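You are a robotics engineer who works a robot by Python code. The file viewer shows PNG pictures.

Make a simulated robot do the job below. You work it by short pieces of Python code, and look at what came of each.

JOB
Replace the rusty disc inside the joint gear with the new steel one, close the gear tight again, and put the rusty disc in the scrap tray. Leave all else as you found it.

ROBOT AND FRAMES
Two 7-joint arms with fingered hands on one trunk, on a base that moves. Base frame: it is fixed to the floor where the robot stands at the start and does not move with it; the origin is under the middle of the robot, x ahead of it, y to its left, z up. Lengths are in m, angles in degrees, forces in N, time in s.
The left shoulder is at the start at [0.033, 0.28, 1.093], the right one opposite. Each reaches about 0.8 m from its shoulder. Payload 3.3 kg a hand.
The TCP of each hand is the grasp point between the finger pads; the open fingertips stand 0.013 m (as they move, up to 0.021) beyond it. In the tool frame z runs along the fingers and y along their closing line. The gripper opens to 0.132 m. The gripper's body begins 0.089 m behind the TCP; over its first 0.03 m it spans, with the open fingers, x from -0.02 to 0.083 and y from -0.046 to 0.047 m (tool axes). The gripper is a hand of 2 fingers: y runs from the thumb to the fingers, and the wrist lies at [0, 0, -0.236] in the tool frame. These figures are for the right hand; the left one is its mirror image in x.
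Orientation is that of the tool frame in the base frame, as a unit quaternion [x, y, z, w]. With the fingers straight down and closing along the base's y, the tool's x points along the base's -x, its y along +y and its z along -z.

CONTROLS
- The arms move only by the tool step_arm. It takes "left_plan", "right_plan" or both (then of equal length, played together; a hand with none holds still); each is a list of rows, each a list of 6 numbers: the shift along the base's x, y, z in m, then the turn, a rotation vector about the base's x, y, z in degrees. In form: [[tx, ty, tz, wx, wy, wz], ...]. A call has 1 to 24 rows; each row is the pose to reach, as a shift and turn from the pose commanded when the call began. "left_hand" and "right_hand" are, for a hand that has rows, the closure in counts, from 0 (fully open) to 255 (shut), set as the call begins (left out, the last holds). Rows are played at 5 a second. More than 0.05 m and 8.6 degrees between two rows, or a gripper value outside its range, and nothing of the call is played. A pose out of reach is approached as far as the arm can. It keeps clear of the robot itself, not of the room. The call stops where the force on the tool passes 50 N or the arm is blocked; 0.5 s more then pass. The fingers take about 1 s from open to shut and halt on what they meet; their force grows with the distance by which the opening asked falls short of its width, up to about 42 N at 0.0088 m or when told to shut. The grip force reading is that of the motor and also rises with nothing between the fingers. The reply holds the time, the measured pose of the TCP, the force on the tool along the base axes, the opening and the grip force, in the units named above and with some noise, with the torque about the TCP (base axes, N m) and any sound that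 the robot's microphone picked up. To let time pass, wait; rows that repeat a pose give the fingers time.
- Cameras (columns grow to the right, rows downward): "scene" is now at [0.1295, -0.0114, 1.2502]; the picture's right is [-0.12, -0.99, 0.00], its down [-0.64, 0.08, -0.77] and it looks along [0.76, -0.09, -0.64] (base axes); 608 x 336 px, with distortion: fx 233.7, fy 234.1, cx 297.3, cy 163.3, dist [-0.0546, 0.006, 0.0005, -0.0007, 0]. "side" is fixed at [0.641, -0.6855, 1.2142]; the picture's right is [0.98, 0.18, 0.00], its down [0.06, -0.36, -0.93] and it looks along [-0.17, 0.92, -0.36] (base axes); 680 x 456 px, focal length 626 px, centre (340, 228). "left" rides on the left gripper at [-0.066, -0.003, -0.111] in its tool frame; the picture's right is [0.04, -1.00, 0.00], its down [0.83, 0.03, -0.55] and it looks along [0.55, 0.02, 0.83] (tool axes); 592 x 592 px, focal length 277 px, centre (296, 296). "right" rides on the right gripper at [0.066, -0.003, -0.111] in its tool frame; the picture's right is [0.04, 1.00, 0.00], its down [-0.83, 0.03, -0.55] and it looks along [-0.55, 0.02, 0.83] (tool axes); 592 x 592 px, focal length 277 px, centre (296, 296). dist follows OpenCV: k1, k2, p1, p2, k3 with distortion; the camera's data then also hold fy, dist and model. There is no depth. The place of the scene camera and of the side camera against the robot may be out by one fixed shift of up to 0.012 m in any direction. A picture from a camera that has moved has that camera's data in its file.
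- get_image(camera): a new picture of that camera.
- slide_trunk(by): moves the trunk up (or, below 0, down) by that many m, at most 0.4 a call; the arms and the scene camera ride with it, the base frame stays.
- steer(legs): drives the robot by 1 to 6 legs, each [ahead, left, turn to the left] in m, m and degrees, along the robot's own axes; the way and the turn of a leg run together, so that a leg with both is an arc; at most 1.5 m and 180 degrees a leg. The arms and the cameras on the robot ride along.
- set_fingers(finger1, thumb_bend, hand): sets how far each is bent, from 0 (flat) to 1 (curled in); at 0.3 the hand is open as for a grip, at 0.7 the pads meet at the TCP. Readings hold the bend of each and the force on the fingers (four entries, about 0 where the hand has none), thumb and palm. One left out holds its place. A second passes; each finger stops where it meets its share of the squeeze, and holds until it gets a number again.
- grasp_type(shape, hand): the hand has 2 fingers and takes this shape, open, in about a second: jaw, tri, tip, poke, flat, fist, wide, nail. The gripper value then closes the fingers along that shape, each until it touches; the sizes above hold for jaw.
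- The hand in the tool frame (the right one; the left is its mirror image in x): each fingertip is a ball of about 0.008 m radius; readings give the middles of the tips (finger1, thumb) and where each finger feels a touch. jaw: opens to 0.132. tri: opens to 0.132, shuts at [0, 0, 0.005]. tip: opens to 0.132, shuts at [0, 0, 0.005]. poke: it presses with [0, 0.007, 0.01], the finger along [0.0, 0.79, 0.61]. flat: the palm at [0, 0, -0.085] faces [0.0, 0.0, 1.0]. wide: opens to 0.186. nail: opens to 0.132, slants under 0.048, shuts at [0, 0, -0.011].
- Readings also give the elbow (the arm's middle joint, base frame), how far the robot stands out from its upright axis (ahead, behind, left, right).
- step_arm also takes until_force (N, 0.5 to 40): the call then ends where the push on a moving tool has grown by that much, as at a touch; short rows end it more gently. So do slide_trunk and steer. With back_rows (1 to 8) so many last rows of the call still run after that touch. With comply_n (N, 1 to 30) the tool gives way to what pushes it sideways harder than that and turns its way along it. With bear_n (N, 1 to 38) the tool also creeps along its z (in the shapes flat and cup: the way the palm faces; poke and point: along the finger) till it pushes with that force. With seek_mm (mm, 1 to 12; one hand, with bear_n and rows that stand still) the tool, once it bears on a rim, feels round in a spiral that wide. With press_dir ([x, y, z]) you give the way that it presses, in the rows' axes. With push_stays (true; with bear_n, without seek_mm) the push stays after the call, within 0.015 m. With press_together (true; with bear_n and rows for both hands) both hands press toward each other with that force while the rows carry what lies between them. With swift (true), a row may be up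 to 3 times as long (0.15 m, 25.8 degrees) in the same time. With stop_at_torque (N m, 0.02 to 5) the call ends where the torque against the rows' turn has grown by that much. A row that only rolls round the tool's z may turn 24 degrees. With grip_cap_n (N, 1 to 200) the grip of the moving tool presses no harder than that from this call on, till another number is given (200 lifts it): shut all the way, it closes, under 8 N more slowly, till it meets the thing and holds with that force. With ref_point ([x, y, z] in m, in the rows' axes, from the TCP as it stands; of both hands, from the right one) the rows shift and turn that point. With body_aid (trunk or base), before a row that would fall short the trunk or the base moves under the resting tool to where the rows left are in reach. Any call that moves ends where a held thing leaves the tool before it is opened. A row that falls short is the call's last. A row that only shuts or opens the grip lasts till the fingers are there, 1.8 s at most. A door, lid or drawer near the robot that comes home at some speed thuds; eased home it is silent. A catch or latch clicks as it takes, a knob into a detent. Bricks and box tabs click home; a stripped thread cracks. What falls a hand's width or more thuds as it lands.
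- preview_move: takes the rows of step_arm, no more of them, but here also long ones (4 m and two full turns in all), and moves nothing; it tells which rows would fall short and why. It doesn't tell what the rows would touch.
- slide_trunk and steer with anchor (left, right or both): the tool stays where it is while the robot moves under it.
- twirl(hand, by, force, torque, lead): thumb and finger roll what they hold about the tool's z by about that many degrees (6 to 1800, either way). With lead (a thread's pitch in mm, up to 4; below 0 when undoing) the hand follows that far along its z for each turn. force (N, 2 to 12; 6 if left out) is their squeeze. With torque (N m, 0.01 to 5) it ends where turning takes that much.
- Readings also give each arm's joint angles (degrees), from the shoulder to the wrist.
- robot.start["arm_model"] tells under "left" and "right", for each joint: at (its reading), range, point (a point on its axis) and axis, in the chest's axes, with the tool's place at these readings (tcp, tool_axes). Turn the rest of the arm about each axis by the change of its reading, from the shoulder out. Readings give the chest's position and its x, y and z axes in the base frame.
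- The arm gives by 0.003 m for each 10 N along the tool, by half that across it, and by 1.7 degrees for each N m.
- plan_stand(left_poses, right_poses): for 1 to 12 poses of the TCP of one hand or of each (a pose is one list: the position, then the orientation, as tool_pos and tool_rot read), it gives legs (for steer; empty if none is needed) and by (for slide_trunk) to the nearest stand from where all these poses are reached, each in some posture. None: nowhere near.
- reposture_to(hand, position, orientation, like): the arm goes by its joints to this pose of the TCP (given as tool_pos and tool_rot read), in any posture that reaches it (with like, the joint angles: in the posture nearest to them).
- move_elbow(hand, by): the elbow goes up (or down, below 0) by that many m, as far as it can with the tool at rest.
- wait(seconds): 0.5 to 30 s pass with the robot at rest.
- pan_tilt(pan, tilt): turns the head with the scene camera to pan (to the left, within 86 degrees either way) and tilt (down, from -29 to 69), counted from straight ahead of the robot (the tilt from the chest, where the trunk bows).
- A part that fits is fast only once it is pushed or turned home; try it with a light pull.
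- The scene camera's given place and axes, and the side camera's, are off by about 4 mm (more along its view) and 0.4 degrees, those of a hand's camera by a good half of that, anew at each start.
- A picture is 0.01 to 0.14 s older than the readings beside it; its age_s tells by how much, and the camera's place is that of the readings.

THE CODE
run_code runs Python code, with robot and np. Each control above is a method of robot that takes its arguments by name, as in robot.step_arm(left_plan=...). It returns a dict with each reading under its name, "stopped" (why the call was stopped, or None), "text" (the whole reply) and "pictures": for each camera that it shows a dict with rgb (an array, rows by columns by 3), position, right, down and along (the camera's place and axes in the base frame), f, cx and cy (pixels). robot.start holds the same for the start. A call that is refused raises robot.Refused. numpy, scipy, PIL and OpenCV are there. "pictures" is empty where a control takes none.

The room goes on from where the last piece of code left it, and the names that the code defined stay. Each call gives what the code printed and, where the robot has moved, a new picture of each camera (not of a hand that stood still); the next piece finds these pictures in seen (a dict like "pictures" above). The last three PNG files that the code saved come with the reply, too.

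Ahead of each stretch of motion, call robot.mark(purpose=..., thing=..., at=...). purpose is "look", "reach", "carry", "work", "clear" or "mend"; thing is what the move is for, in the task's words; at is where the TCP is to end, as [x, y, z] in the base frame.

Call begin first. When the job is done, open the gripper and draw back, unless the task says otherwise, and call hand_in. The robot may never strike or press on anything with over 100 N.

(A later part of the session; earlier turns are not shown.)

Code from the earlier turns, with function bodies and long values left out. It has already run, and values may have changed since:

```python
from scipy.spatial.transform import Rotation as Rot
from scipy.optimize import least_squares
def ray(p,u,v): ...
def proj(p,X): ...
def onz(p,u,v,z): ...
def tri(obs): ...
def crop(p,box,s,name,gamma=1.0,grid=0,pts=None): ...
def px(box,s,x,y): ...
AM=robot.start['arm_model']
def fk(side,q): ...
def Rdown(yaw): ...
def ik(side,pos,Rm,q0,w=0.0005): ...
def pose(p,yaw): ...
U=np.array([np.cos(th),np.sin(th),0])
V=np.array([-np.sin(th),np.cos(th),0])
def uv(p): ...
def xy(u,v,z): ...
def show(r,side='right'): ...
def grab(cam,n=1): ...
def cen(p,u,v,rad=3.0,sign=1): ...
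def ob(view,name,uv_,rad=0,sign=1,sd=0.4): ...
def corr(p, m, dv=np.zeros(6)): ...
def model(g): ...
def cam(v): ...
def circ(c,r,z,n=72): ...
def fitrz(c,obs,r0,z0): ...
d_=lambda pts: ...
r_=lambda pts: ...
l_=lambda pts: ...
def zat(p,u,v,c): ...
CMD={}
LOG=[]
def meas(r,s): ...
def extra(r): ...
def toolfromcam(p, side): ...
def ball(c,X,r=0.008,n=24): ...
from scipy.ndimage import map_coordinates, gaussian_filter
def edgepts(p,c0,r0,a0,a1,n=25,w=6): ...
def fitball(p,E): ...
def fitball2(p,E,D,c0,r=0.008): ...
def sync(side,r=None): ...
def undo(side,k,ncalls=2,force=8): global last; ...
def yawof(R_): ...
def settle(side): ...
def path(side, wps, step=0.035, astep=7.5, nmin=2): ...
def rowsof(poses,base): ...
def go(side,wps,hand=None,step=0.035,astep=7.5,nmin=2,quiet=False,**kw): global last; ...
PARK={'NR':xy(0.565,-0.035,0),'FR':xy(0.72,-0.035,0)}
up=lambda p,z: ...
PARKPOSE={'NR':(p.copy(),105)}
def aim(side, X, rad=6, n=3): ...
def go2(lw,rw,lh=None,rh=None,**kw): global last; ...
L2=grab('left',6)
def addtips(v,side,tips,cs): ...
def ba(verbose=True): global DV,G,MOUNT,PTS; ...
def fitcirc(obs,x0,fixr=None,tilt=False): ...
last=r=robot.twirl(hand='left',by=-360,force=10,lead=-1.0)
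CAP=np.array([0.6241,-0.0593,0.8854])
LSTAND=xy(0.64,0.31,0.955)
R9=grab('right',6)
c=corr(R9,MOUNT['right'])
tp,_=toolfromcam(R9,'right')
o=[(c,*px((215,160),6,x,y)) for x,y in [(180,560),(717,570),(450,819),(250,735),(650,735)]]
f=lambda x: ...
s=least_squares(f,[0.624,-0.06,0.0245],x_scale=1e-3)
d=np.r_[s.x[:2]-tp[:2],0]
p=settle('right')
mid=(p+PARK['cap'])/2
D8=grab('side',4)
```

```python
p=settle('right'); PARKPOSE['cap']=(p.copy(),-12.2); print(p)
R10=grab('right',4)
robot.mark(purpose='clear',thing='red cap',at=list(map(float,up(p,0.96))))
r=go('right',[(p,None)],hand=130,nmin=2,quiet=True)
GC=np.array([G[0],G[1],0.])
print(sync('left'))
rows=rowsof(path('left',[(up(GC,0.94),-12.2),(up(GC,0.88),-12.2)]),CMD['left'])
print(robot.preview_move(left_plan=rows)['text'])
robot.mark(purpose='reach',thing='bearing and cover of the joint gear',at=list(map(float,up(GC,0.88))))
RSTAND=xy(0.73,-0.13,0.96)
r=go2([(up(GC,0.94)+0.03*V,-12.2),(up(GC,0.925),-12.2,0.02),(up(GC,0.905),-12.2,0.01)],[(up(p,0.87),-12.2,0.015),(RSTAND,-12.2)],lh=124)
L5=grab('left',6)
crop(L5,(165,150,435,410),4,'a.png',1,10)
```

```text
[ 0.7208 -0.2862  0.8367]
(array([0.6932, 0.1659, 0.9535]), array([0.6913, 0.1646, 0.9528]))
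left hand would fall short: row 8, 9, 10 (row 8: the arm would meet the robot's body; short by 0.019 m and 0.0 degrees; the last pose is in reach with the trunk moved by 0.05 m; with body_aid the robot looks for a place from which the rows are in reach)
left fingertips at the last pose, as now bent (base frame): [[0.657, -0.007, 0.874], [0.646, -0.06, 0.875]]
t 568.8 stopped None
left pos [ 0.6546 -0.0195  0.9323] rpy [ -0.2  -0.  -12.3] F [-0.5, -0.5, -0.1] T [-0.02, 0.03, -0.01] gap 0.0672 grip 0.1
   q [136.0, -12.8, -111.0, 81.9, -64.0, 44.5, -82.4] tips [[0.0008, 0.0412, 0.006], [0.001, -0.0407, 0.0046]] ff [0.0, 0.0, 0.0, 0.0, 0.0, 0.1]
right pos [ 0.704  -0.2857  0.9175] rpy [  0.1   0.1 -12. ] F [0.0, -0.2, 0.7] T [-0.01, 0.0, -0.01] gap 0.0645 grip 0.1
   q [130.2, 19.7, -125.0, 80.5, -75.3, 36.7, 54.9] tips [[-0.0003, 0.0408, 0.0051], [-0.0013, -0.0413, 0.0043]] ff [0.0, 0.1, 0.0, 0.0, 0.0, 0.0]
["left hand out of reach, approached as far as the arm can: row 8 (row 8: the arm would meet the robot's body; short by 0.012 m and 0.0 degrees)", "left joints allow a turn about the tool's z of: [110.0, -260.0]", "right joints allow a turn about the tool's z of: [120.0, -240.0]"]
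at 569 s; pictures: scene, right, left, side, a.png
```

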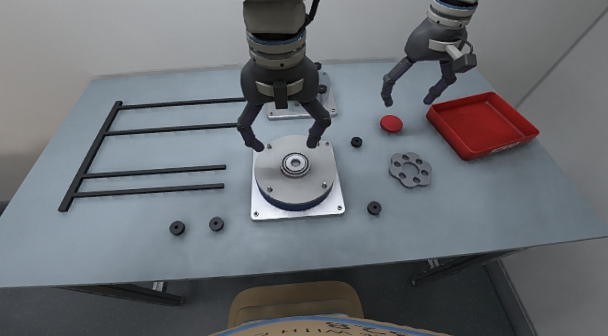

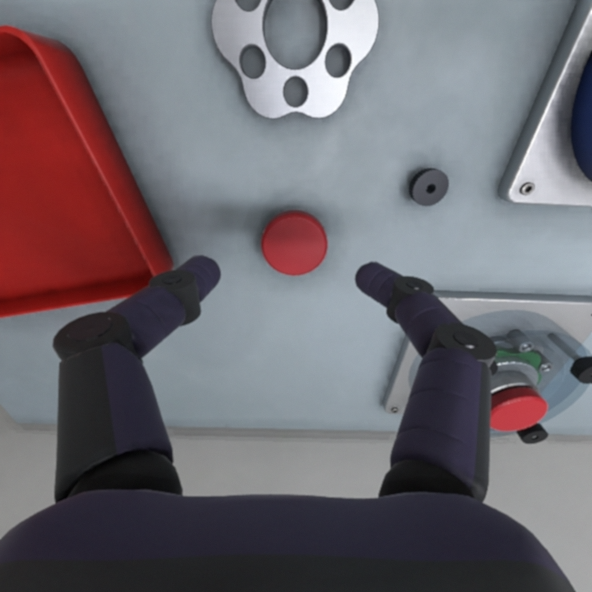

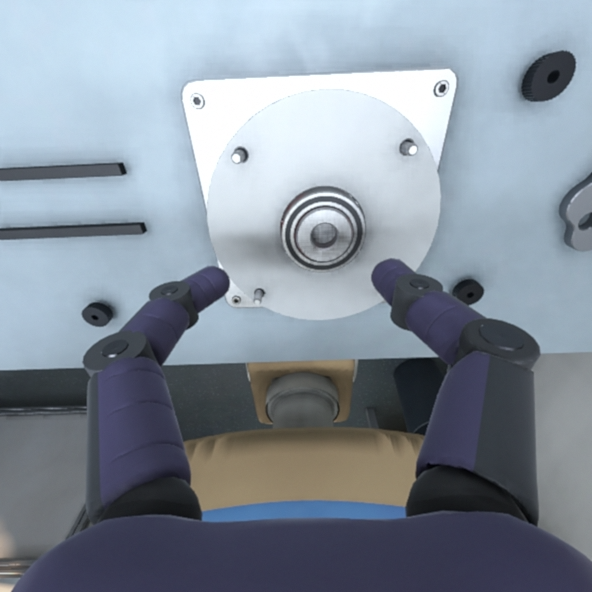

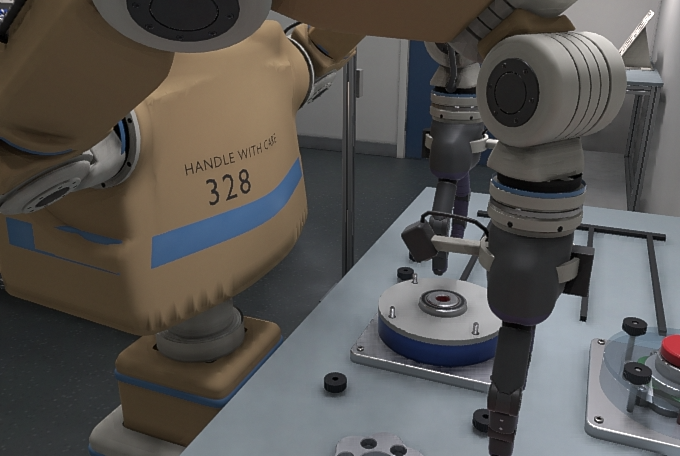

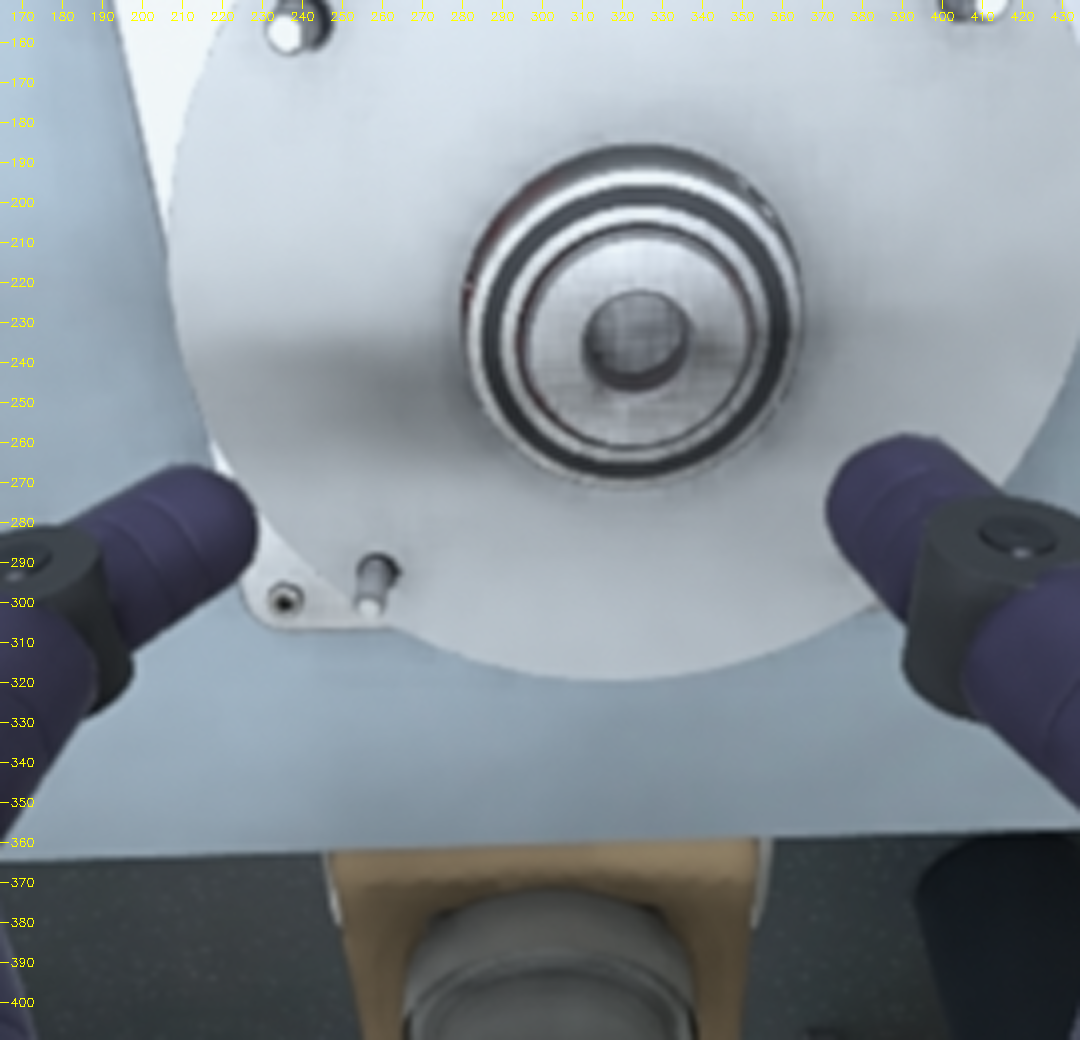

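```python
for s_ in ('left','right'):
    CMD[s_]=(meas(last,s_)[0],Rdown(-12.2)); print(sync(s_))
def pv(side,wps):
    rows=[list(map(float,np.r_[np.array(p)-CMD[side][0],np.degrees((Rdown(y)*CMD[side][1].inv()).as_rotvec())])) for p,y in wps]
    t=robot.preview_move(**{side+'_plan':rows})['text'].split('\n')[0]; return t
for h in (0,0.05,0.1,0.15):
  for dv in (0,0.015,0.03):
    o=GC+dv*V
    print(h,dv,'L',pv('left',[(up(o+0.1*V,0.93-h),-12),(up(o,0.93-h),-12),(up(o,0.88-h),-12),(up(o,0.845-h),-12)])[:130])
    print('        R',pv('right',[(up(o-0.1*V,0.93-h),-12),(up(o,0.93-h),-12),(up(o,0.88-h),-12),(up(o,0.845-h),-12)])[:130])
```

```text
(array([ 0.6546, -0.0193,  0.9322]), array([ 0.6546, -0.0195,  0.9323]))
(array([ 0.7034, -0.2843,  0.9184]), array([ 0.704 , -0.2857,  0.9175]))
0 0 L left hand would fall short: row 2, 3, 4 (row 2: the arm would meet the robot's body; short by 0.014 m and 0.0 degrees; another pos
        R right hand would fall short: row 2, 3, 4 (row 2: the arm would meet the other arm; short by 0.059 m and 0.0 degrees; the last pose
0 0.015 L every row is in reach
        R right hand would fall short: row 2, 3, 4 (row 2: the arm would meet the other arm; short by 0.074 m and 0.0 degrees; no clear post
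0 0.03 L every row is in reach
        R right hand would fall short: row 2, 3, 4 (row 2: the arm would meet the other arm; short by 0.089 m and 0.0 degrees; no clear post
0.05 0 L left hand would fall short: row 2 (row 2: the arm would meet the robot's body; short by 0.017 m and 0.0 degrees; another posture o
        R right hand would fall short: row 2, 3, 4 (row 2: the arm would meet the other arm; short by 0.059 m and 0.0 degrees; the last pose
0.05 0.015 L every row is in reach
        R right hand would fall short: row 2, 3, 4 (row 2: the arm would meet the other arm; short by 0.074 m and 0.0 degrees; no clear post
0.05 0.03 L every row is in reach
        R right hand would fall short: row 2, 3, 4 (row 2: the arm would meet the other arm; short by 0.089 m and 0.0 degrees; no clear post
0.1 0 L left hand would fall short: row 2 (row 2: the arm would meet the robot's body; short by 0.017 m and 0.0 degrees; another posture o
        R right hand would fall short: row 2, 3, 4 (row 2: the arm would meet the other arm; short by 0.07 m and 0.0 degrees; the last pose 
0.1 0.015 L every row is in reach
        R right hand would fall short: row 2, 3, 4 (row 2: the arm would meet the other arm; short by 0.086 m and 0.0 degrees; no clear post
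0.1 0.03 L every row is in reach
        R right hand would fall short: row 2, 3, 4 (row 2: the arm would meet the other arm; short by 0.1 m and 0.0 degrees; no clear postur
0.15 0 L left hand would fall short: row 2, 4 (row 2: the arm would meet the robot's body; short by 0.017 m and 0.0 degrees; another postur
        R right hand would fall short: row 2, 3, 4 (row 2: the arm would meet the other arm; short by 0.093 m and 0.0 degrees; no clear post
0.15 0.015 L every row is in reach
        R right hand would fall short: row 1, 2, 3, 4 (row 1: the arm would meet the other arm; short by 0.01 m and 0.0 degrees; no clear po
0.15 0.03 L every row is in reach
        R right hand would fall short: row 1, 2, 3, 4 (row 1: the arm would meet the other arm; short by 0.025 m and 0.0 degrees; no clear p
at 569 s; pictures: scene, side
```

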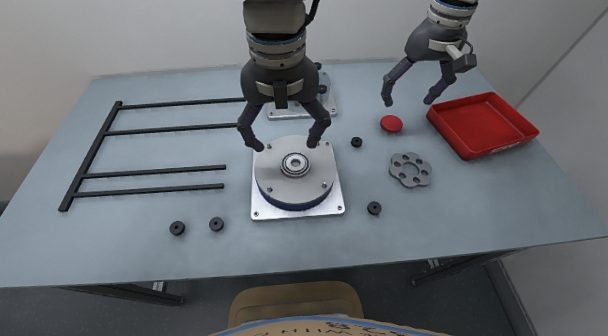

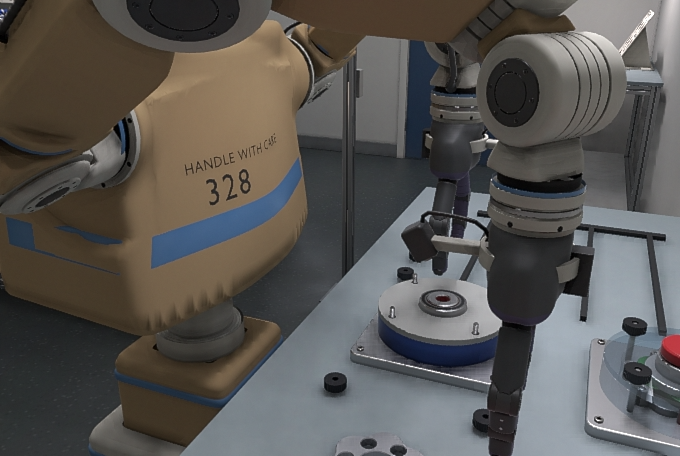

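```python
print(pv('left',[(up(GC,0.93),-12),(up(GC,0.88),-12)]))
print(last['chest position'],last['chest axes'],last['left_elbow'],last['trunk travel left (down, up)'])
CP=np.array(last['chest position']);CA=np.array(last['chest axes']).T
def null(side,p,yaw,dz=0,du=0,dv=0):
    pc=CA.T@(np.array(p)-CP-np.array([0,0,dz])-du*U-dv*V); Rm=CA.T@Rdown(yaw).as_matrix(); out=[]
    q=np.array(last[side+'_joint angles'],float)
    for q5 in (-50,-60,-70,-80):
        rg=np.array(AM[side]['range'])
        f=lambda q:np.r_[(fk(side,q)[0]-pc)*10,Rot.from_matrix(fk(side,q)[1]@Rm.T).as_rotvec(),(q[4]-q5)*0.01]
        s=least_squares(f,np.clip(q,rg[:,0]+.1,rg[:,1]-.1),bounds=(rg[:,0],rg[:,1])); out.append((np.round(s.x),round(np.linalg.norm(s.fun),3),np.round(fk(side,s.x)[2][3],3)))
    return out
for kw in [dict(),dict(dz=0.08),dict(dv=-0.022),dict(dv=-0.022,du=0.02)]:
    print(kw)
    for o in null('left',up(GC,0.92),-12.2,**kw): print('  ',*o)
for dv in (0.005,0.01): print(dv,pv('left',[(up(GC+dv*V,0.93),-12),(up(GC+dv*V,0.88),-12)]))
```

```text
left hand would fall short: row 1, 2 (row 1: the arm would meet the robot's body; short by 0.014 m and 0.0 degrees; the last pose is in reach with the trunk moved by 0.05 m; with body_aid the robot looks for a place from which the rows are in reach)
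[0.3227, 0.0568, 1.0836] [[0.9749, -0.2108, -0.0722], [0.2114, 0.9774, 0.0011], [0.0703, -0.0163, 0.9974]] [0.5847, 0.1928, 1.2637] [-0.366, 0.395]
{}
   [ 139.  -18. -120.   81.  -50.   49.  -75.] 0.0 [0.203 0.169 0.197]
   [ 135.  -17. -115.   78.  -60.   46.  -81.] 0.0 [0.214 0.172 0.186]
   [ 131.  -16. -109.   75.  -70.   42.  -87.] 0.0 [0.226 0.172 0.174]
   [ 126.  -16. -102.   71.  -80.   36.  -92.] 0.0 [0.237 0.172 0.158]
{'dz': 0.08}
   [ 127.  -19. -121.   83.  -50.   36.  -74.] 0.0 [0.237 0.164 0.153]
   [ 123.  -17. -115.   81.  -60.   33.  -80.] 0.0 [0.249 0.17  0.139]
   [ 118.  -16. -108.   78.  -70.   28.  -85.] 0.0 [0.26  0.174 0.121]
   [ 112.  -16. -100.   74.  -80.   21.  -90.] 0.0 [0.27  0.175 0.1  ]
{'dv': -0.022}
   [ 139.  -13. -120.   86.  -50.   47.  -76.] 0.0 [0.206 0.19  0.204]
   [ 135.  -12. -114.   84.  -60.   44.  -81.] 0.0 [0.219 0.194 0.192]
   [ 131.  -11. -108.   81.  -70.   40.  -86.] 0.0 [0.232 0.196 0.178]
   [ 126.  -11. -101.   78.  -80.   34.  -91.] 0.0 [0.245 0.196 0.162]
{'dv': -0.022, 'du': 0.02}
   [ 140.  -12. -117.   91.  -50.   44.  -72.] 0.0 [0.203 0.196 0.209]
   [ 136.  -11. -111.   89.  -60.   42.  -76.] 0.0 [0.217 0.201 0.197]
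   [ 131.  -10. -104.   87.  -70.   38.  -81.] 0.0 [0.232 0.203 0.182]
   [126. -10. -97.  84. -80.  33. -85.] 0.0 [0.246 0.203 0.164]
0.005 left hand would fall short: row 1, 2 (row 1: the arm would meet the robot's body; short by 0.009 m and 0.0 degrees; another posture of the arm reaches the last pose; with body_aid the robot looks for a place from which the rows are in reach)
0.01 left hand would fall short: row 1, 2 (row 1: the arm would meet the robot's body; short by 0.004 m and 0.0 degrees; another posture of the arm reaches the last pose; with body_aid the robot looks for a place from which the rows are in reach)
at 569 s; pictures: scene, side
```

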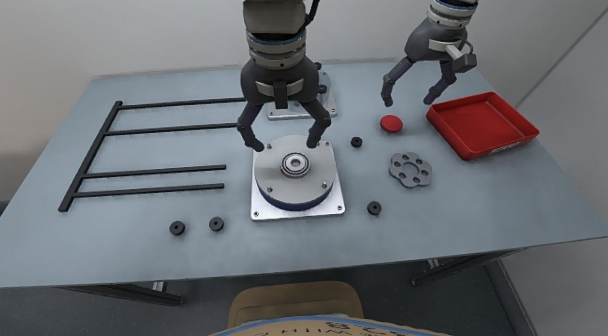

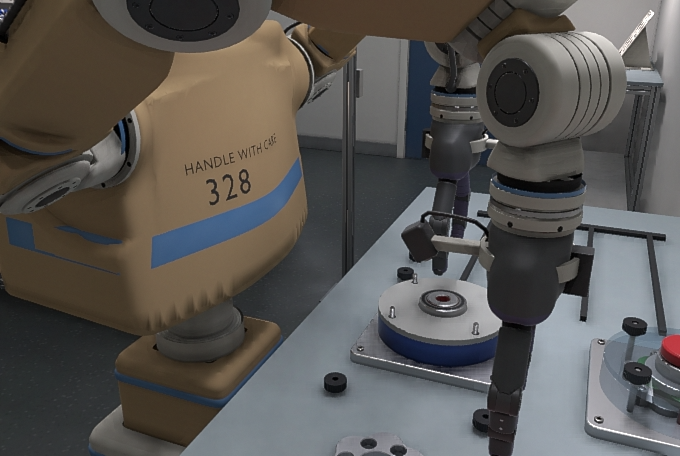

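```python
def short(r): return 'out of reach' in r['text']
_go=go
def go(side,wps,hand=None,step=0.035,astep=7.5,nmin=2,quiet=False,**kw):
    global last
    poses=path(side,wps,step,astep,nmin); end=poses[-1]
    nch=int(np.ceil(len(poses)/24)); k=int(np.ceil(len(poses)/nch))
    for i in range(0,len(poses),k):
        ch=poses[i:i+k]; a={side+'_plan':rowsof(ch,CMD[side])}
        if hand is not None and i==0: a[side+'_hand']=int(hand)
        last=robot.step_arm(**a,**kw); LOG.append(last)
        if last['stopped'] or short(last) or any(k_ in kw for k_ in('bear_n','comply_n','seek_mm')):
            CMD[side]=(meas(last,side)[0],ch[-1][1] if not (last['stopped'] and 'stop_at_torque' in kw or 'comply_n' in kw or short(last)) else meas(last,side)[1])
            if last['stopped'] and len(ch)>1 and np.degrees((ch[0][1]*ch[-1][1].inv()).magnitude())>0.5: CMD[side]=meas(last,side)
            if last['stopped'] or short(last): break
        else: CMD[side]=ch[-1]
    if not quiet or short(last):
        show(last,side); print('   err mm',np.round((meas(last,side)[0]-end[0])*1000,1), [e for e in extra(last) if 'joints allow' not in e])
    if short(last): raise RuntimeError('short')
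    return last
robot.mark(purpose='reach',thing='bearing and cover of the joint gear',at=list(map(float,up(GC,0.88))))
last=r=robot.steer(legs=[[0.012,-0.023,0]]); show(r,'both'); print(r['robot x, y, heading'],extra(r))
for s_ in ('left','right'):
    CMD[s_]=meas(last,s_); print(sync(s_))
print(pv('left',[(up(GC,0.92),-12),(up(GC,0.88),-12),(up(GC,0.845),-12),(up(GC,0.93),-12),(up(GC-0.008*V,0.91),-12)]))
```

```text
t 570.0 stopped None
left pos [ 0.6608 -0.0454  0.933 ] rpy [ -0.1  -0.  -12.3] F [0.3, -0.2, -0.2] T [0.02, -0.03, 0.0] gap 0.0672 grip 0.1
   q [136.1, -12.9, -111.1, 81.8, -64.0, 44.6, -82.5] tips [[0.0008, 0.0412, 0.006], [0.001, -0.0407, 0.0046]] ff [0.1, 0.0, 0.0, 0.0, 0.1, 0.0]
right pos [ 0.7105 -0.3112  0.9175] rpy [  0.1   0.1 -12. ] F [0.4, -0.2, -0.3] T [0.01, -0.03, -0.03] gap 0.0645 grip 0.1
   q [130.2, 19.7, -125.1, 80.5, -75.3, 36.7, 54.8] tips [[-0.0003, 0.0408, 0.0051], [-0.0013, -0.0413, 0.0043]] ff [0.1, 0.0, 0.0, 0.0, 0.0, 0.0]
[0.3119, 0.0372, -12.2] []
(array([ 0.6612, -0.0458,  0.9337]), array([ 0.6608, -0.0454,  0.933 ]))
(array([ 0.7098, -0.3101,  0.9179]), array([ 0.7105, -0.3112,  0.9175]))
every row is in reach
at 570 s; pictures: scene, right, left, side
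```

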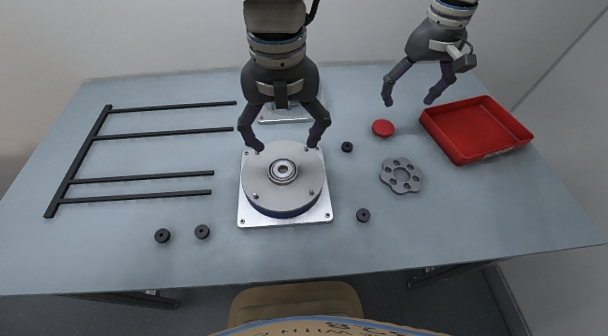

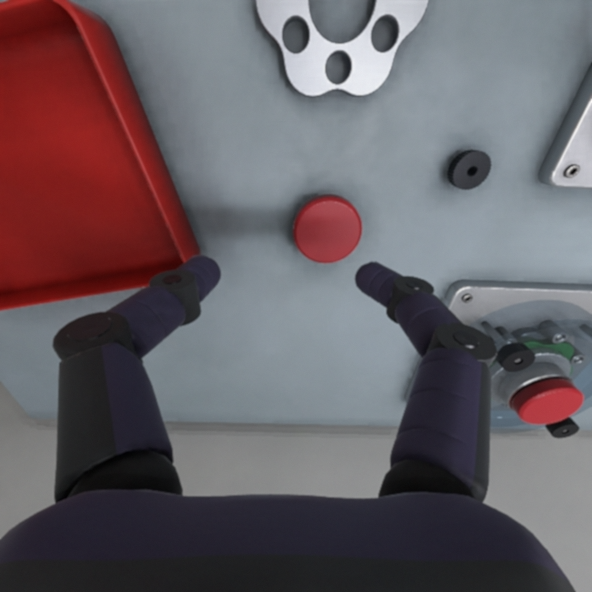

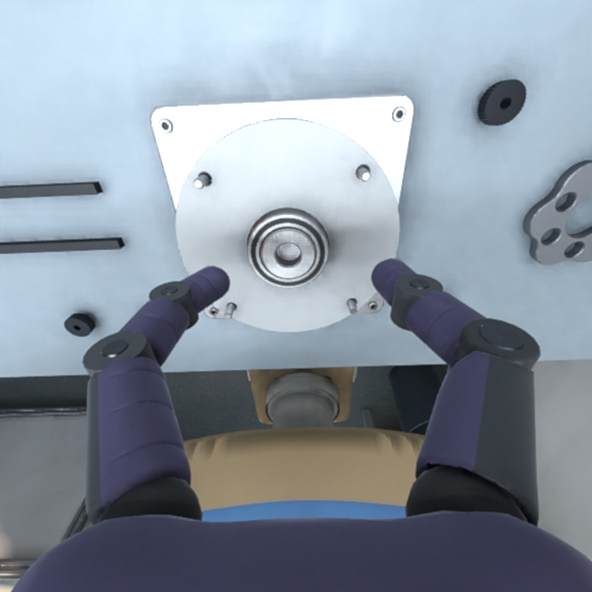

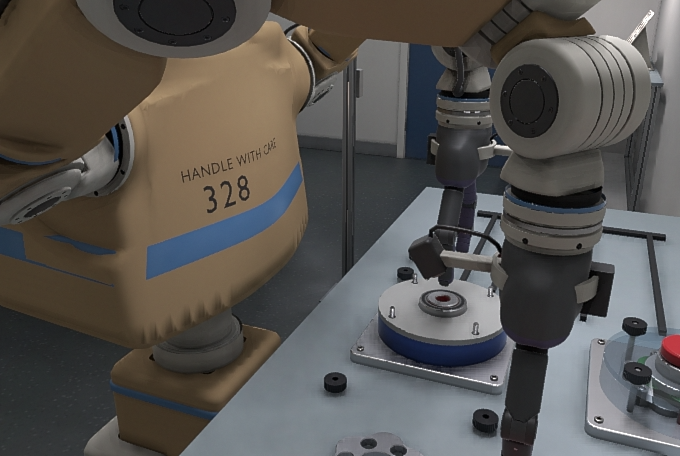

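```python
def blob(p,X,rad_m,sign):
    q=proj(p,X)[0]; d=(X-p['position'])@p['along']; rad=max(2.2,rad_m*p['f']/d)
    return q,np.array(cen(p,*q,rad,sign))
def locate(side,feats,n=4,p=None,verbose=True):
    p=p or grab(side,n); c=corr(p,MOUNT[side]); O=[]
    for k in feats:
        q,e=blob(c,PTS[k],0.0028 if k[0]=='b' else 0.0028,-1 if k[0]=='b' else 1); O.append((PTS[k],e))
    f=lambda x:np.r_[np.concatenate([(proj(corr(p,MOUNT[side],x),X)[0]-e)/0.5 for X,e in O]),x/np.array([.001,.001,.0006,.001,.001,.001])]
    s=least_squares(f,np.zeros(6),x_scale=1e-3,loss='soft_l1'); c=corr(p,MOUNT[side],s.x)
    tp,tR=toolfromcam(p,side); dR=Rot.from_rotvec(s.x[3:])
    tp2=c['position']+dR.apply(tp-corr(p,MOUNT[side])['position'])
    if verbose: print('loc dv',np.round(s.x*1000,1),'res',np.round(s.fun[:-6]*0.5,1),'tool',tp2)
    return c,tp2,dR*tR
cL,tp,tR=locate('left',['bFL','bFR','bNL','bNR'])
def fitedge(c,X,r,z,a0=0,a1=360,w=3,n=48,sign=0):
    # subpixel edge points near the projected circle, backprojected to height z
    g=np.asarray(c['rgb'],float).mean(2); out=[]
    for a in np.radians(np.linspace(a0,a1,n,endpoint=(a1-a0<360))):
        rs=r+np.linspace(-w,w,61)*1e-3; P3=np.c_[X[0]+rs*np.cos(a),X[1]+rs*np.sin(a),np.full(61,z)]
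        q=proj(c,P3); pr=map_coordinates(g,[q[:,1],q[:,0]],order=3); d=np.gradient(gaussian_filter(pr,1.5))
        i=(np.abs(d) if sign==0 else sign*d).argmax(); out.append(P3[i])
    out=np.array(out)
    s=least_squares(lambda x:(np.hypot(out[:,0]-x[0],out[:,1]-x[1])-x[2])*1000,[X[0],X[1],r],loss='cauchy',f_scale=0.2,x_scale=1e-3)
    return s.x,np.median(np.abs(s.fun))
print('seal outer',fitedge(cL,GC,0.0245,0.875,w=1.5,sign=1),'seal inner',fitedge(cL,GC,0.021,0.875,w=1.5,sign=-1))
print('cover',fitedge(cL,GC,0.075,0.866,w=2.5))
L5c=corr(L5,MOUNT['left'])
for nm,(u,v) in dict(r2end=(122,167),r2=(0,172),r1end=(143,227),r1=(0,231)).items(): print(nm,uv(onz(L5c,u,v,0.828)))
c=corr(L2,MOUNT['left']);print('r3',uv(onz(c,160,8,0.828)),uv(onz(c,0,17,0.828)))
crop(L5,(0,150,170,250),6,'a.png',0.8,10); crop(L2,(0,0,200,50),6,'b.png',0.8,10)
```

```text
loc dv [-0.3  0.3 -1.1 -0.  -0.1  0. ] res [ 0.   0.1 -0.1  0.   0.3 -0.3 -0.1 -0. ] tool [ 0.6609 -0.0455  0.9327]
seal outer (array([ 0.6517, -0.0357,  0.0242]), np.float64(0.050209652346033806)) seal inner (array([ 0.6518, -0.0357,  0.0211]), np.float64(0.03348803940628024))
cover (array([ 0.6519, -0.0356,  0.0746]), np.float64(0.15450733372102815))
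r2end [0.6823 0.2431 0.828 ]
r2 [0.6825 0.3309 0.828 ]
r1end [0.6387 0.2433 0.828 ]
r1 [0.64   0.3584 0.828 ]
r3 [0.7993 0.2141 0.828 ] [0.7994 0.2923 0.828 ]
at 570 s; pictures: a.png, b.png
```

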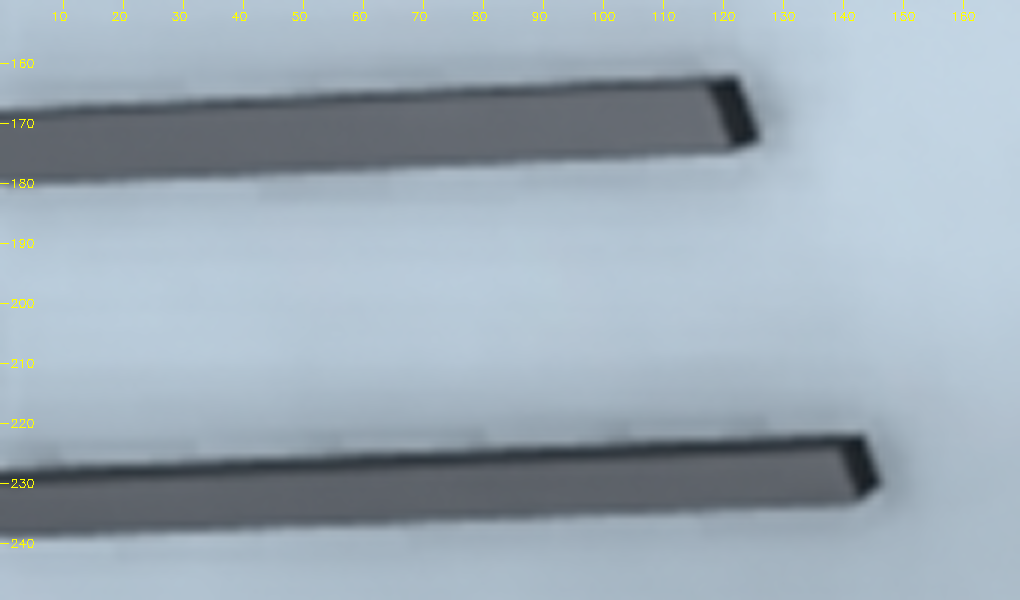

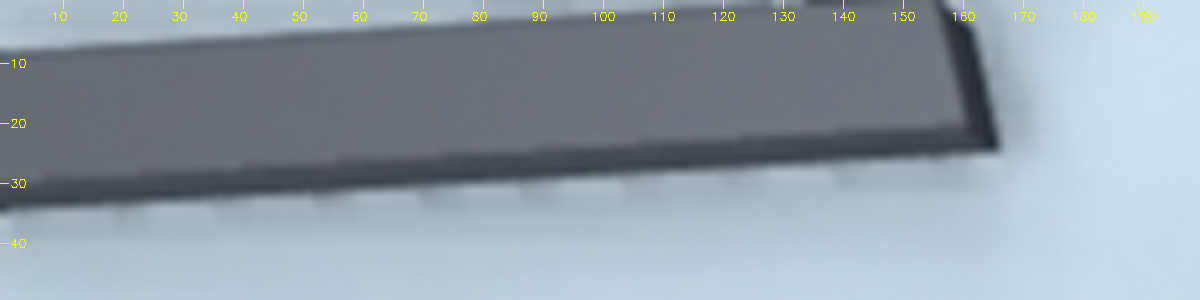

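```python
BC=np.array([0.6518,-0.0357,0])
CMD['left']=(tp,tR)
r=go('left',[(up(BC,0.905),-12.2,0.015),(up(BC,0.885),-12.2,0.01)])
r=go('left',[(up(BC,0.877),None)],step=0.0015,until_force=2.5)
cL,tp,tR=locate('left',['bFL','bFR'])
```

```text
t 571.5 stopped None
left pos [ 0.6508 -0.035   0.8849] rpy [ -0.1  -0.  -12.3] F [0.0, 0.6, -0.7] T [0.0, 0.0, 0.03] gap 0.0672 grip 0.0
   q [129.9, -10.6, -110.3, 90.1, -61.9, 35.0, -76.8] tips [[0.0008, 0.0412, 0.006], [0.001, -0.0407, 0.0046]] ff [0.1, 0.0, 0.1, 0.0, 0.0, 0.0]
   err mm [-1.   0.7 -0.1] []
t 573.4 stopped stopped in row 7 (left hand): the force on the tool changed by as much as was asked; the commanded pose now lies on the row's line, as far along as the tool got
left pos [ 0.6514 -0.036   0.8803] rpy [  0.   -0.1 -12.2] F [-0.9, 0.4, 2.0] T [0.04, -0.01, 0.03] gap 0.0675 grip 0.1
   q [129.3, -11.0, -110.7, 89.7, -61.7, 34.5, -76.9] tips [[-0.0001, 0.0419, 0.0051], [0.001, -0.0407, 0.0046]] ff [1.0, 0.0, 0.1, 0.0, 0.0, 0.0]
   err mm [-0.4 -0.3  3.3] ["stopped in row 7 (left hand): the force on the tool changed by as much as was asked; the commanded pose now lies on the row's line, as far along as the tool got"]
loc dv [ 0.2  0.6 -0.5  0.1 -0.  -0.1] res [ 0.1 -0.1 -0.1  0. ] tool [ 0.6519 -0.0359  0.8802]
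at 573 s; pictures: scene, left, side
```

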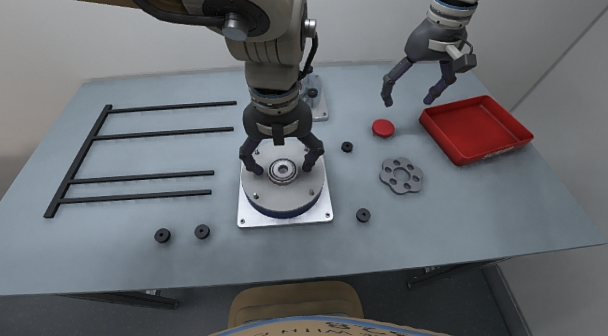

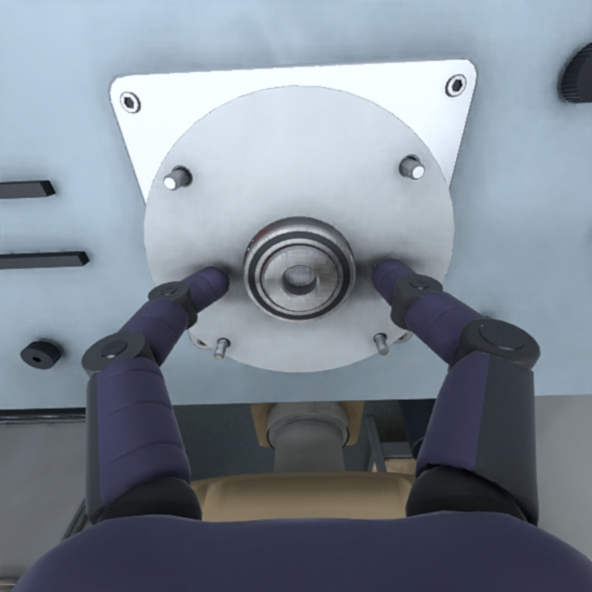

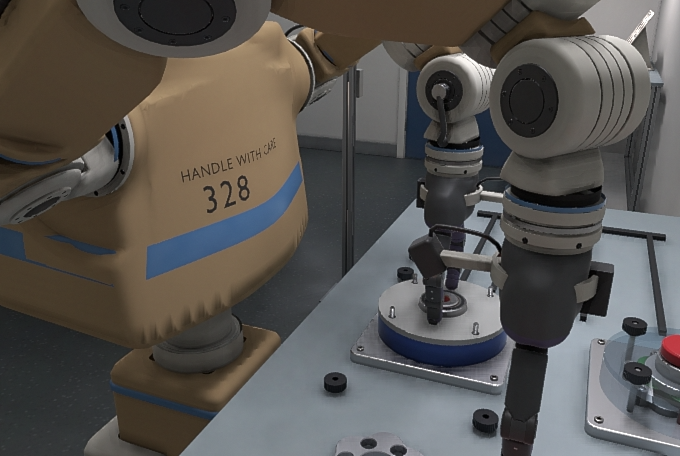

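```python
CMD['left']=(tp,CMD['left'][1]); p=tp.copy()
D9=grab('side',4)
r=go('left',[(p,None)],hand=255,nmin=3,grip_cap_n=25); print(r.get('left_touch'))
robot.mark(purpose='work',thing='bearing and cover: lift off',at=list(map(float,up(p,0.92))))
r=go('left',[(up(p,p[2]+0.007),None)],step=0.001,until_force=20); print(r.get('left_touch'))
D10=grab('side',4)
crop(D9,(370,265,520,375),6,'a.png',0.8,10); crop(D10,(370,265,520,375),6,'b.png',0.8,10)
```

```text
t 575.0 stopped None
left pos [ 0.6515 -0.0351  0.8837] rpy [ -0.1  -0.2 -12.1] F [2.9, 1.2, 10.7] T [0.06, -0.03, -0.02] gap 0.04 grip 17.2
   q [129.7, -10.8, -110.6, 89.7, -61.9, 34.8, -77.0] tips [[0.0003, 0.026, 0.0041], [0.0003, -0.0247, 0.0029]] ff [14.0, 0.1, 0.1, 0.1, 11.8, 0.0]
   err mm [-0.4  0.8  3.5] []
[[0.0011, 0.0257, 0.0122], [0.0013, -0.0275, 0.0119]]
t 577.3 stopped None
left pos [ 0.6525 -0.0356  0.8888] rpy [ -0.1  -0.1 -12.2] F [0.6, -0.1, -1.6] T [0.01, -0.03, 0.02] gap 0.0381 grip 25.3
   q [130.2, -10.7, -110.2, 89.7, -62.1, 35.4, -77.1] tips [[0.0003, 0.026, 0.0041], [0.0003, -0.0247, 0.0029]] ff [18.8, 0.0, 0.1, 0.1, 18.4, 0.0]
   err mm [0.6 0.3 1.6] []
[[0.0005, 0.0273, 0.0131], [0.0009, -0.0272, 0.013]]
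at 577 s; pictures: scene, left, side, a.png, b.png
```

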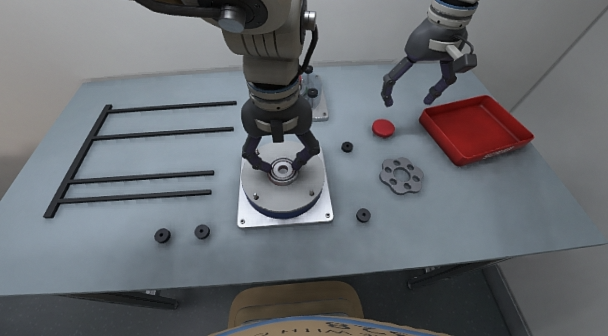

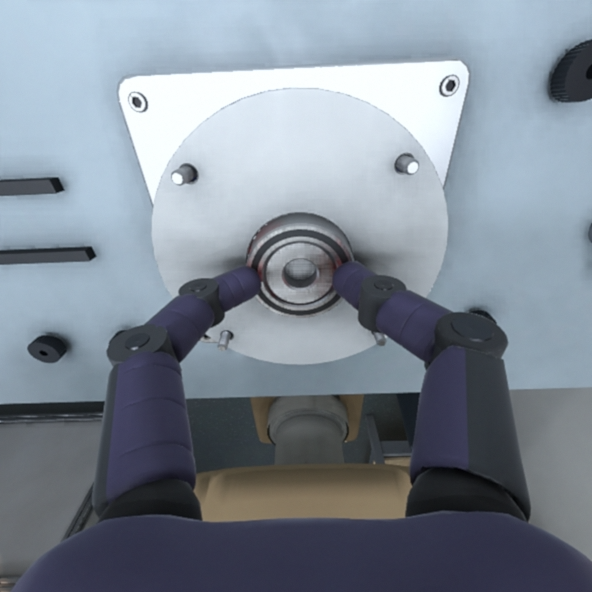

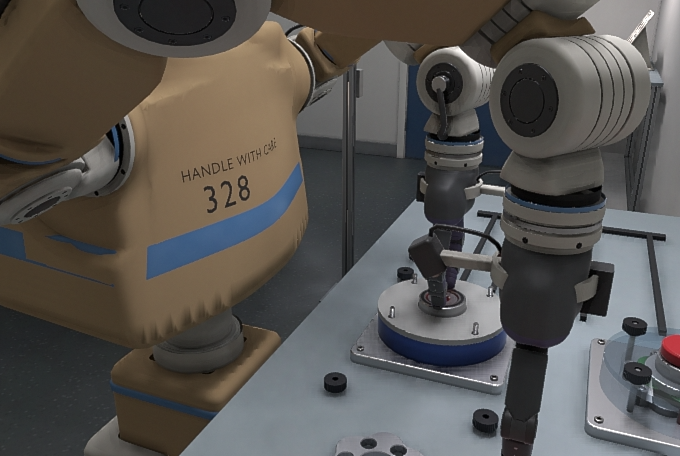

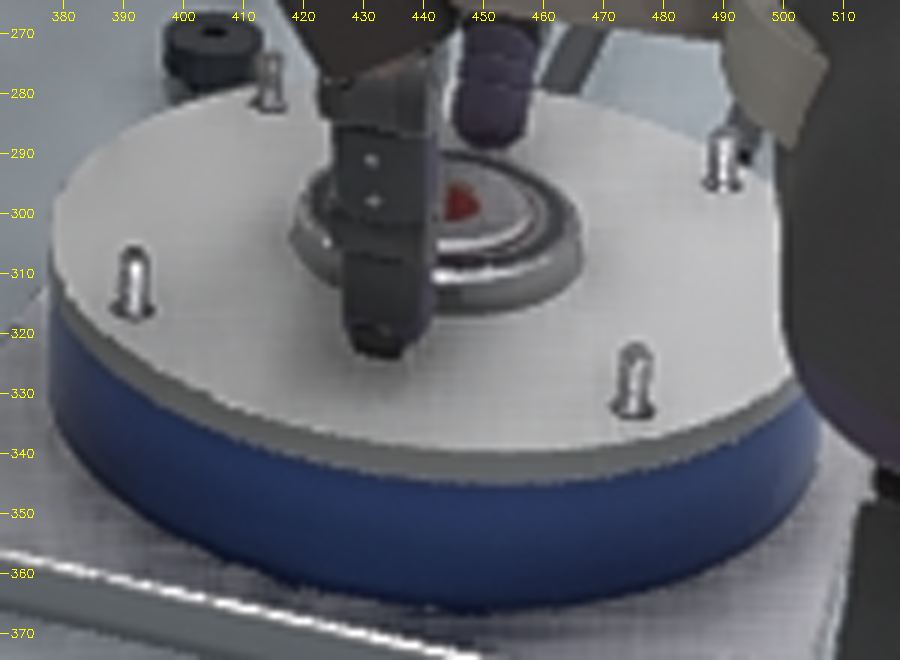

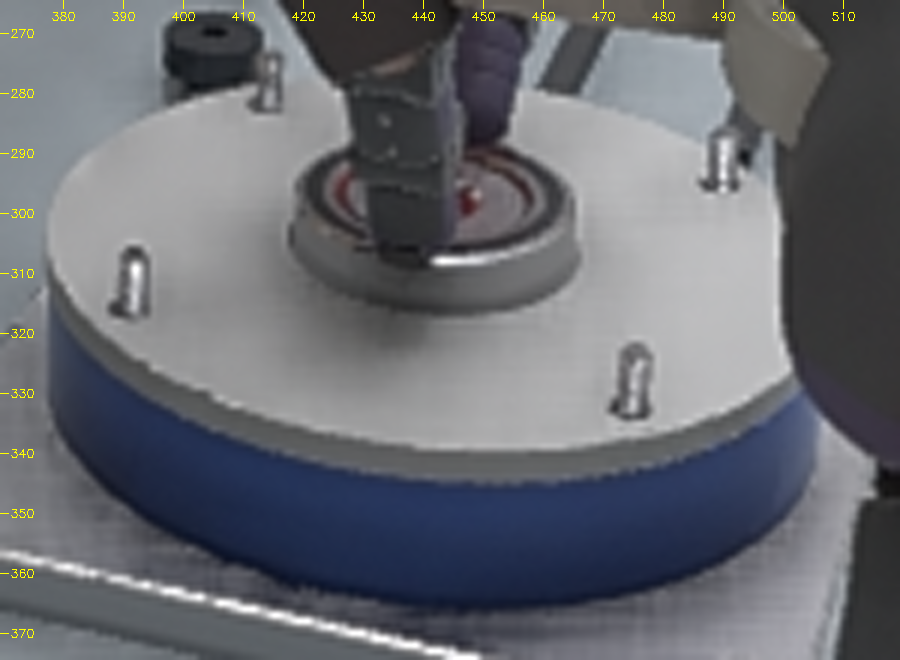

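```python
p=settle('left'); print(p)
robot.mark(purpose='work',thing='bearing: draw off the hub',at=list(map(float,up(p,0.916))))
r=go('left',[(up(p,0.899),None)],step=0.002,until_force=15); print(r.get('left_touch'))
D10=grab('side',4); L6=grab('left',4)
crop(D10,(370,255,520,365),6,'a.png',0.8,10); crop(L6,(215,190,385,340),6,'b.png',0.8,10)
```

```text
[ 0.6525 -0.0356  0.8887]
t 579.0 stopped None
left pos [ 0.6525 -0.035   0.8975] rpy [ -0.1  -0.1 -12.2] F [0.8, 0.8, 0.0] T [0.02, 0.04, 0.0] gap 0.0381 grip 25.0
   q [131.5, -10.5, -109.7, 89.3, -62.7, 36.8, -77.6] tips [[0.0003, 0.026, 0.0041], [0.0003, -0.0247, 0.0029]] ff [18.5, 0.0, 0.0, 0.0, 18.7, 0.1]
   err mm [ 0.   0.6 -1.5] []
[[0.0013, 0.0269, 0.0135], [0.0009, -0.0274, 0.0129]]
at 579 s; pictures: scene, left, side, a.png, b.png
```

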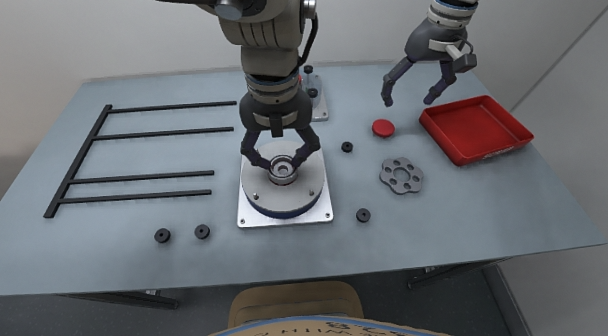

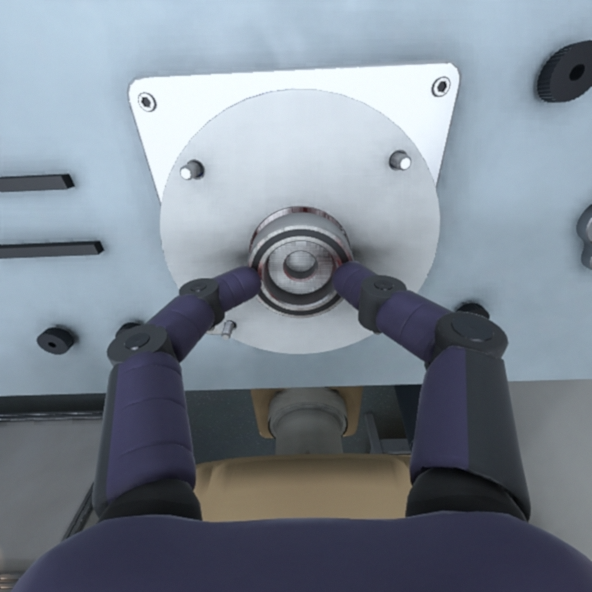

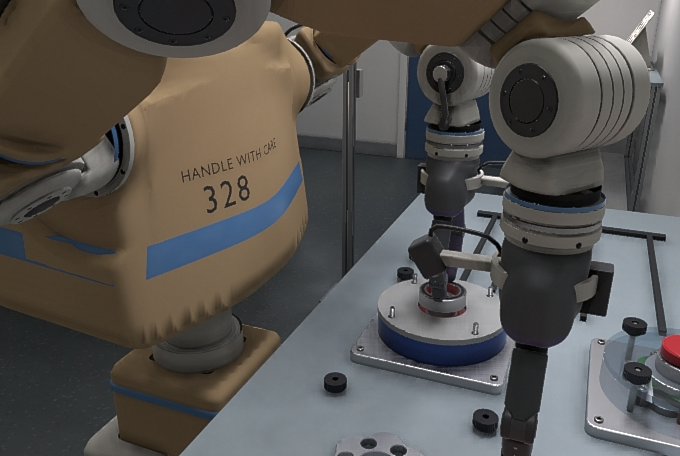

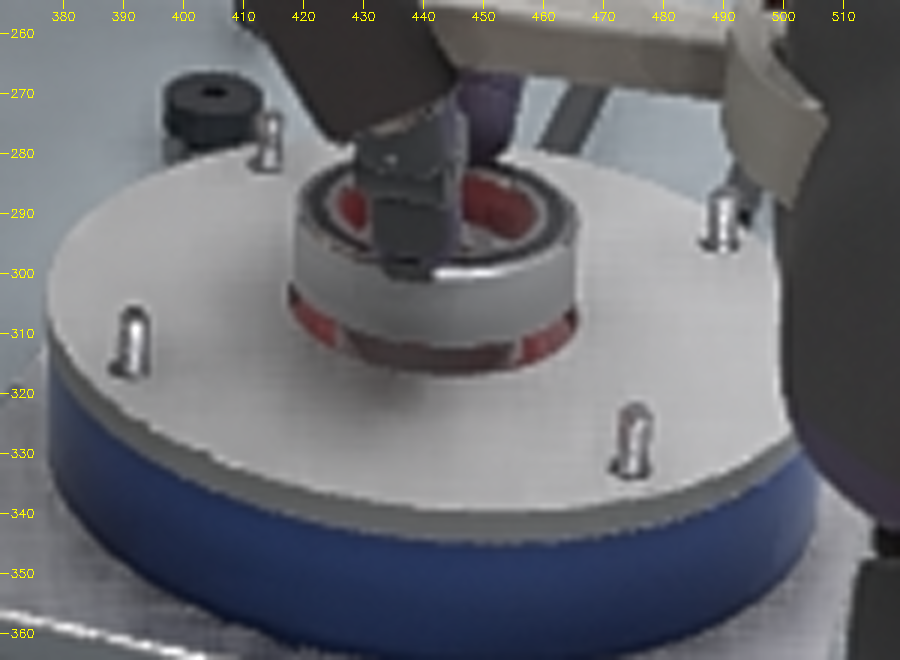

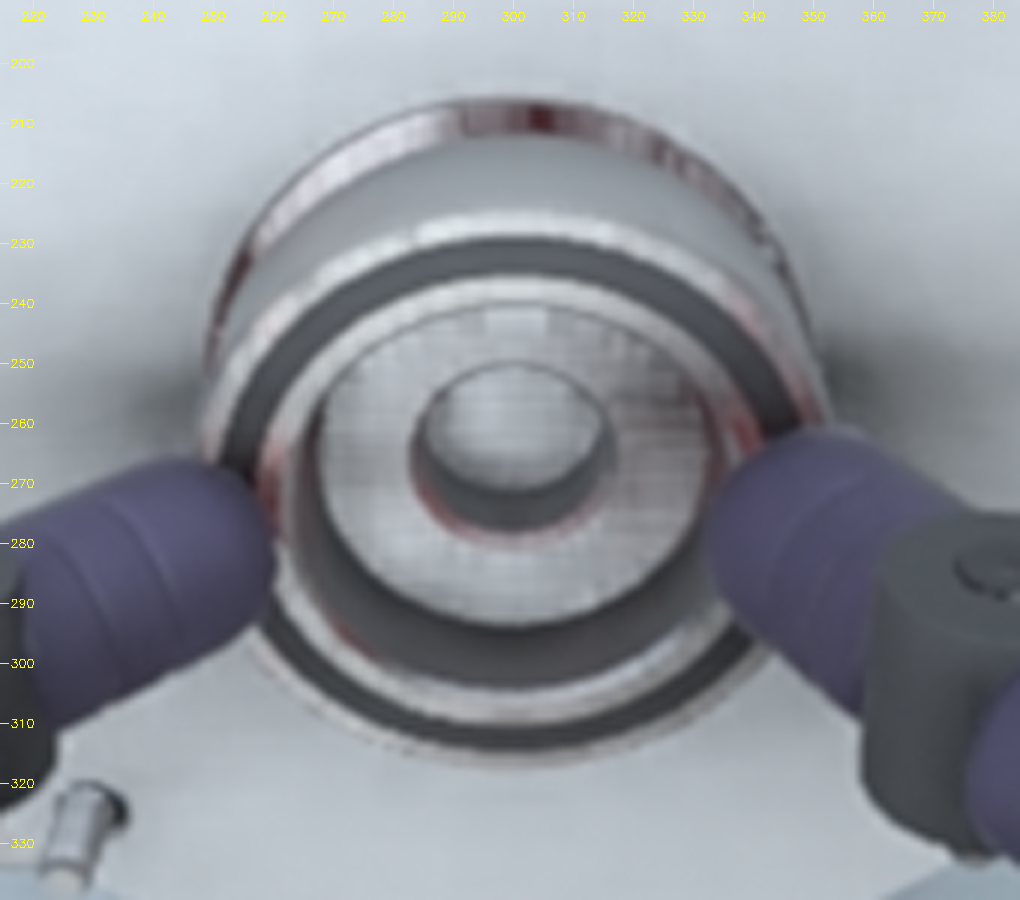

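```python
PARK['brg']=xy(0.74,0.265,0)
robot.mark(purpose='carry',thing='bearing',at=list(map(float,up(PARK['brg'],0.847))))
q=p+(PARK['brg']-p)*0.72
r=go('left',[(up(p,0.913),None,0.005),(up(q,0.914),None,0.02),(up(PARK['brg'],0.885),None,0.015),(up(PARK['brg'],0.855),None,0.012)]); print(r.get('left_touch'))
if r['left_finger_gap']>0.03:
    r=go('left',[(up(PARK['brg'],0.841),None)],step=0.002,until_force=2.5)
```

```text
t 583.9 stopped None
left pos [0.7798 0.1025 0.8536] rpy [ -0.2  -0.1 -12.2] F [0.5, 0.0, -0.9] T [0.02, 0.01, -0.01] gap 0.0381 grip 24.9
   q [125.9, 9.5, -127.0, 89.1, -59.1, 31.7, -101.9] tips [[0.0003, 0.026, 0.0041], [0.0003, -0.0247, 0.0029]] ff [18.0, 0.0, 0.1, 0.0, 18.3, 0.0]
   err mm [ 0.3  1.2 -1.4] []
[[0.0011, 0.0258, 0.0127], [0.0019, -0.0273, 0.0135]]
t 585.7 stopped stopped in row 7 (left hand): the force on the tool changed by as much as was asked; the commanded pose now lies on the row's line, as far along as the tool got
left pos [0.7791 0.102  0.8467] rpy [ -0.2  -0.1 -12.2] F [0.2, -0.3, -1.0] T [-0.03, 0.0, -0.02] gap 0.0381 grip 25.1
   q [125.0, 9.4, -127.1, 89.2, -58.7, 30.8, -101.6] tips [[0.0003, 0.026, 0.0041], [0.0003, -0.0247, 0.0029]] ff [18.1, 0.0, 0.1, 0.0, 18.3, 0.1]
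   err mm [-0.4  0.7  5.7] ["stopped in row 7 (left hand): the force on the tool changed by as much as was asked; the commanded pose now lies on the row's line, as far along as the tool got"]
at 586 s; pictures: scene, left, side
```

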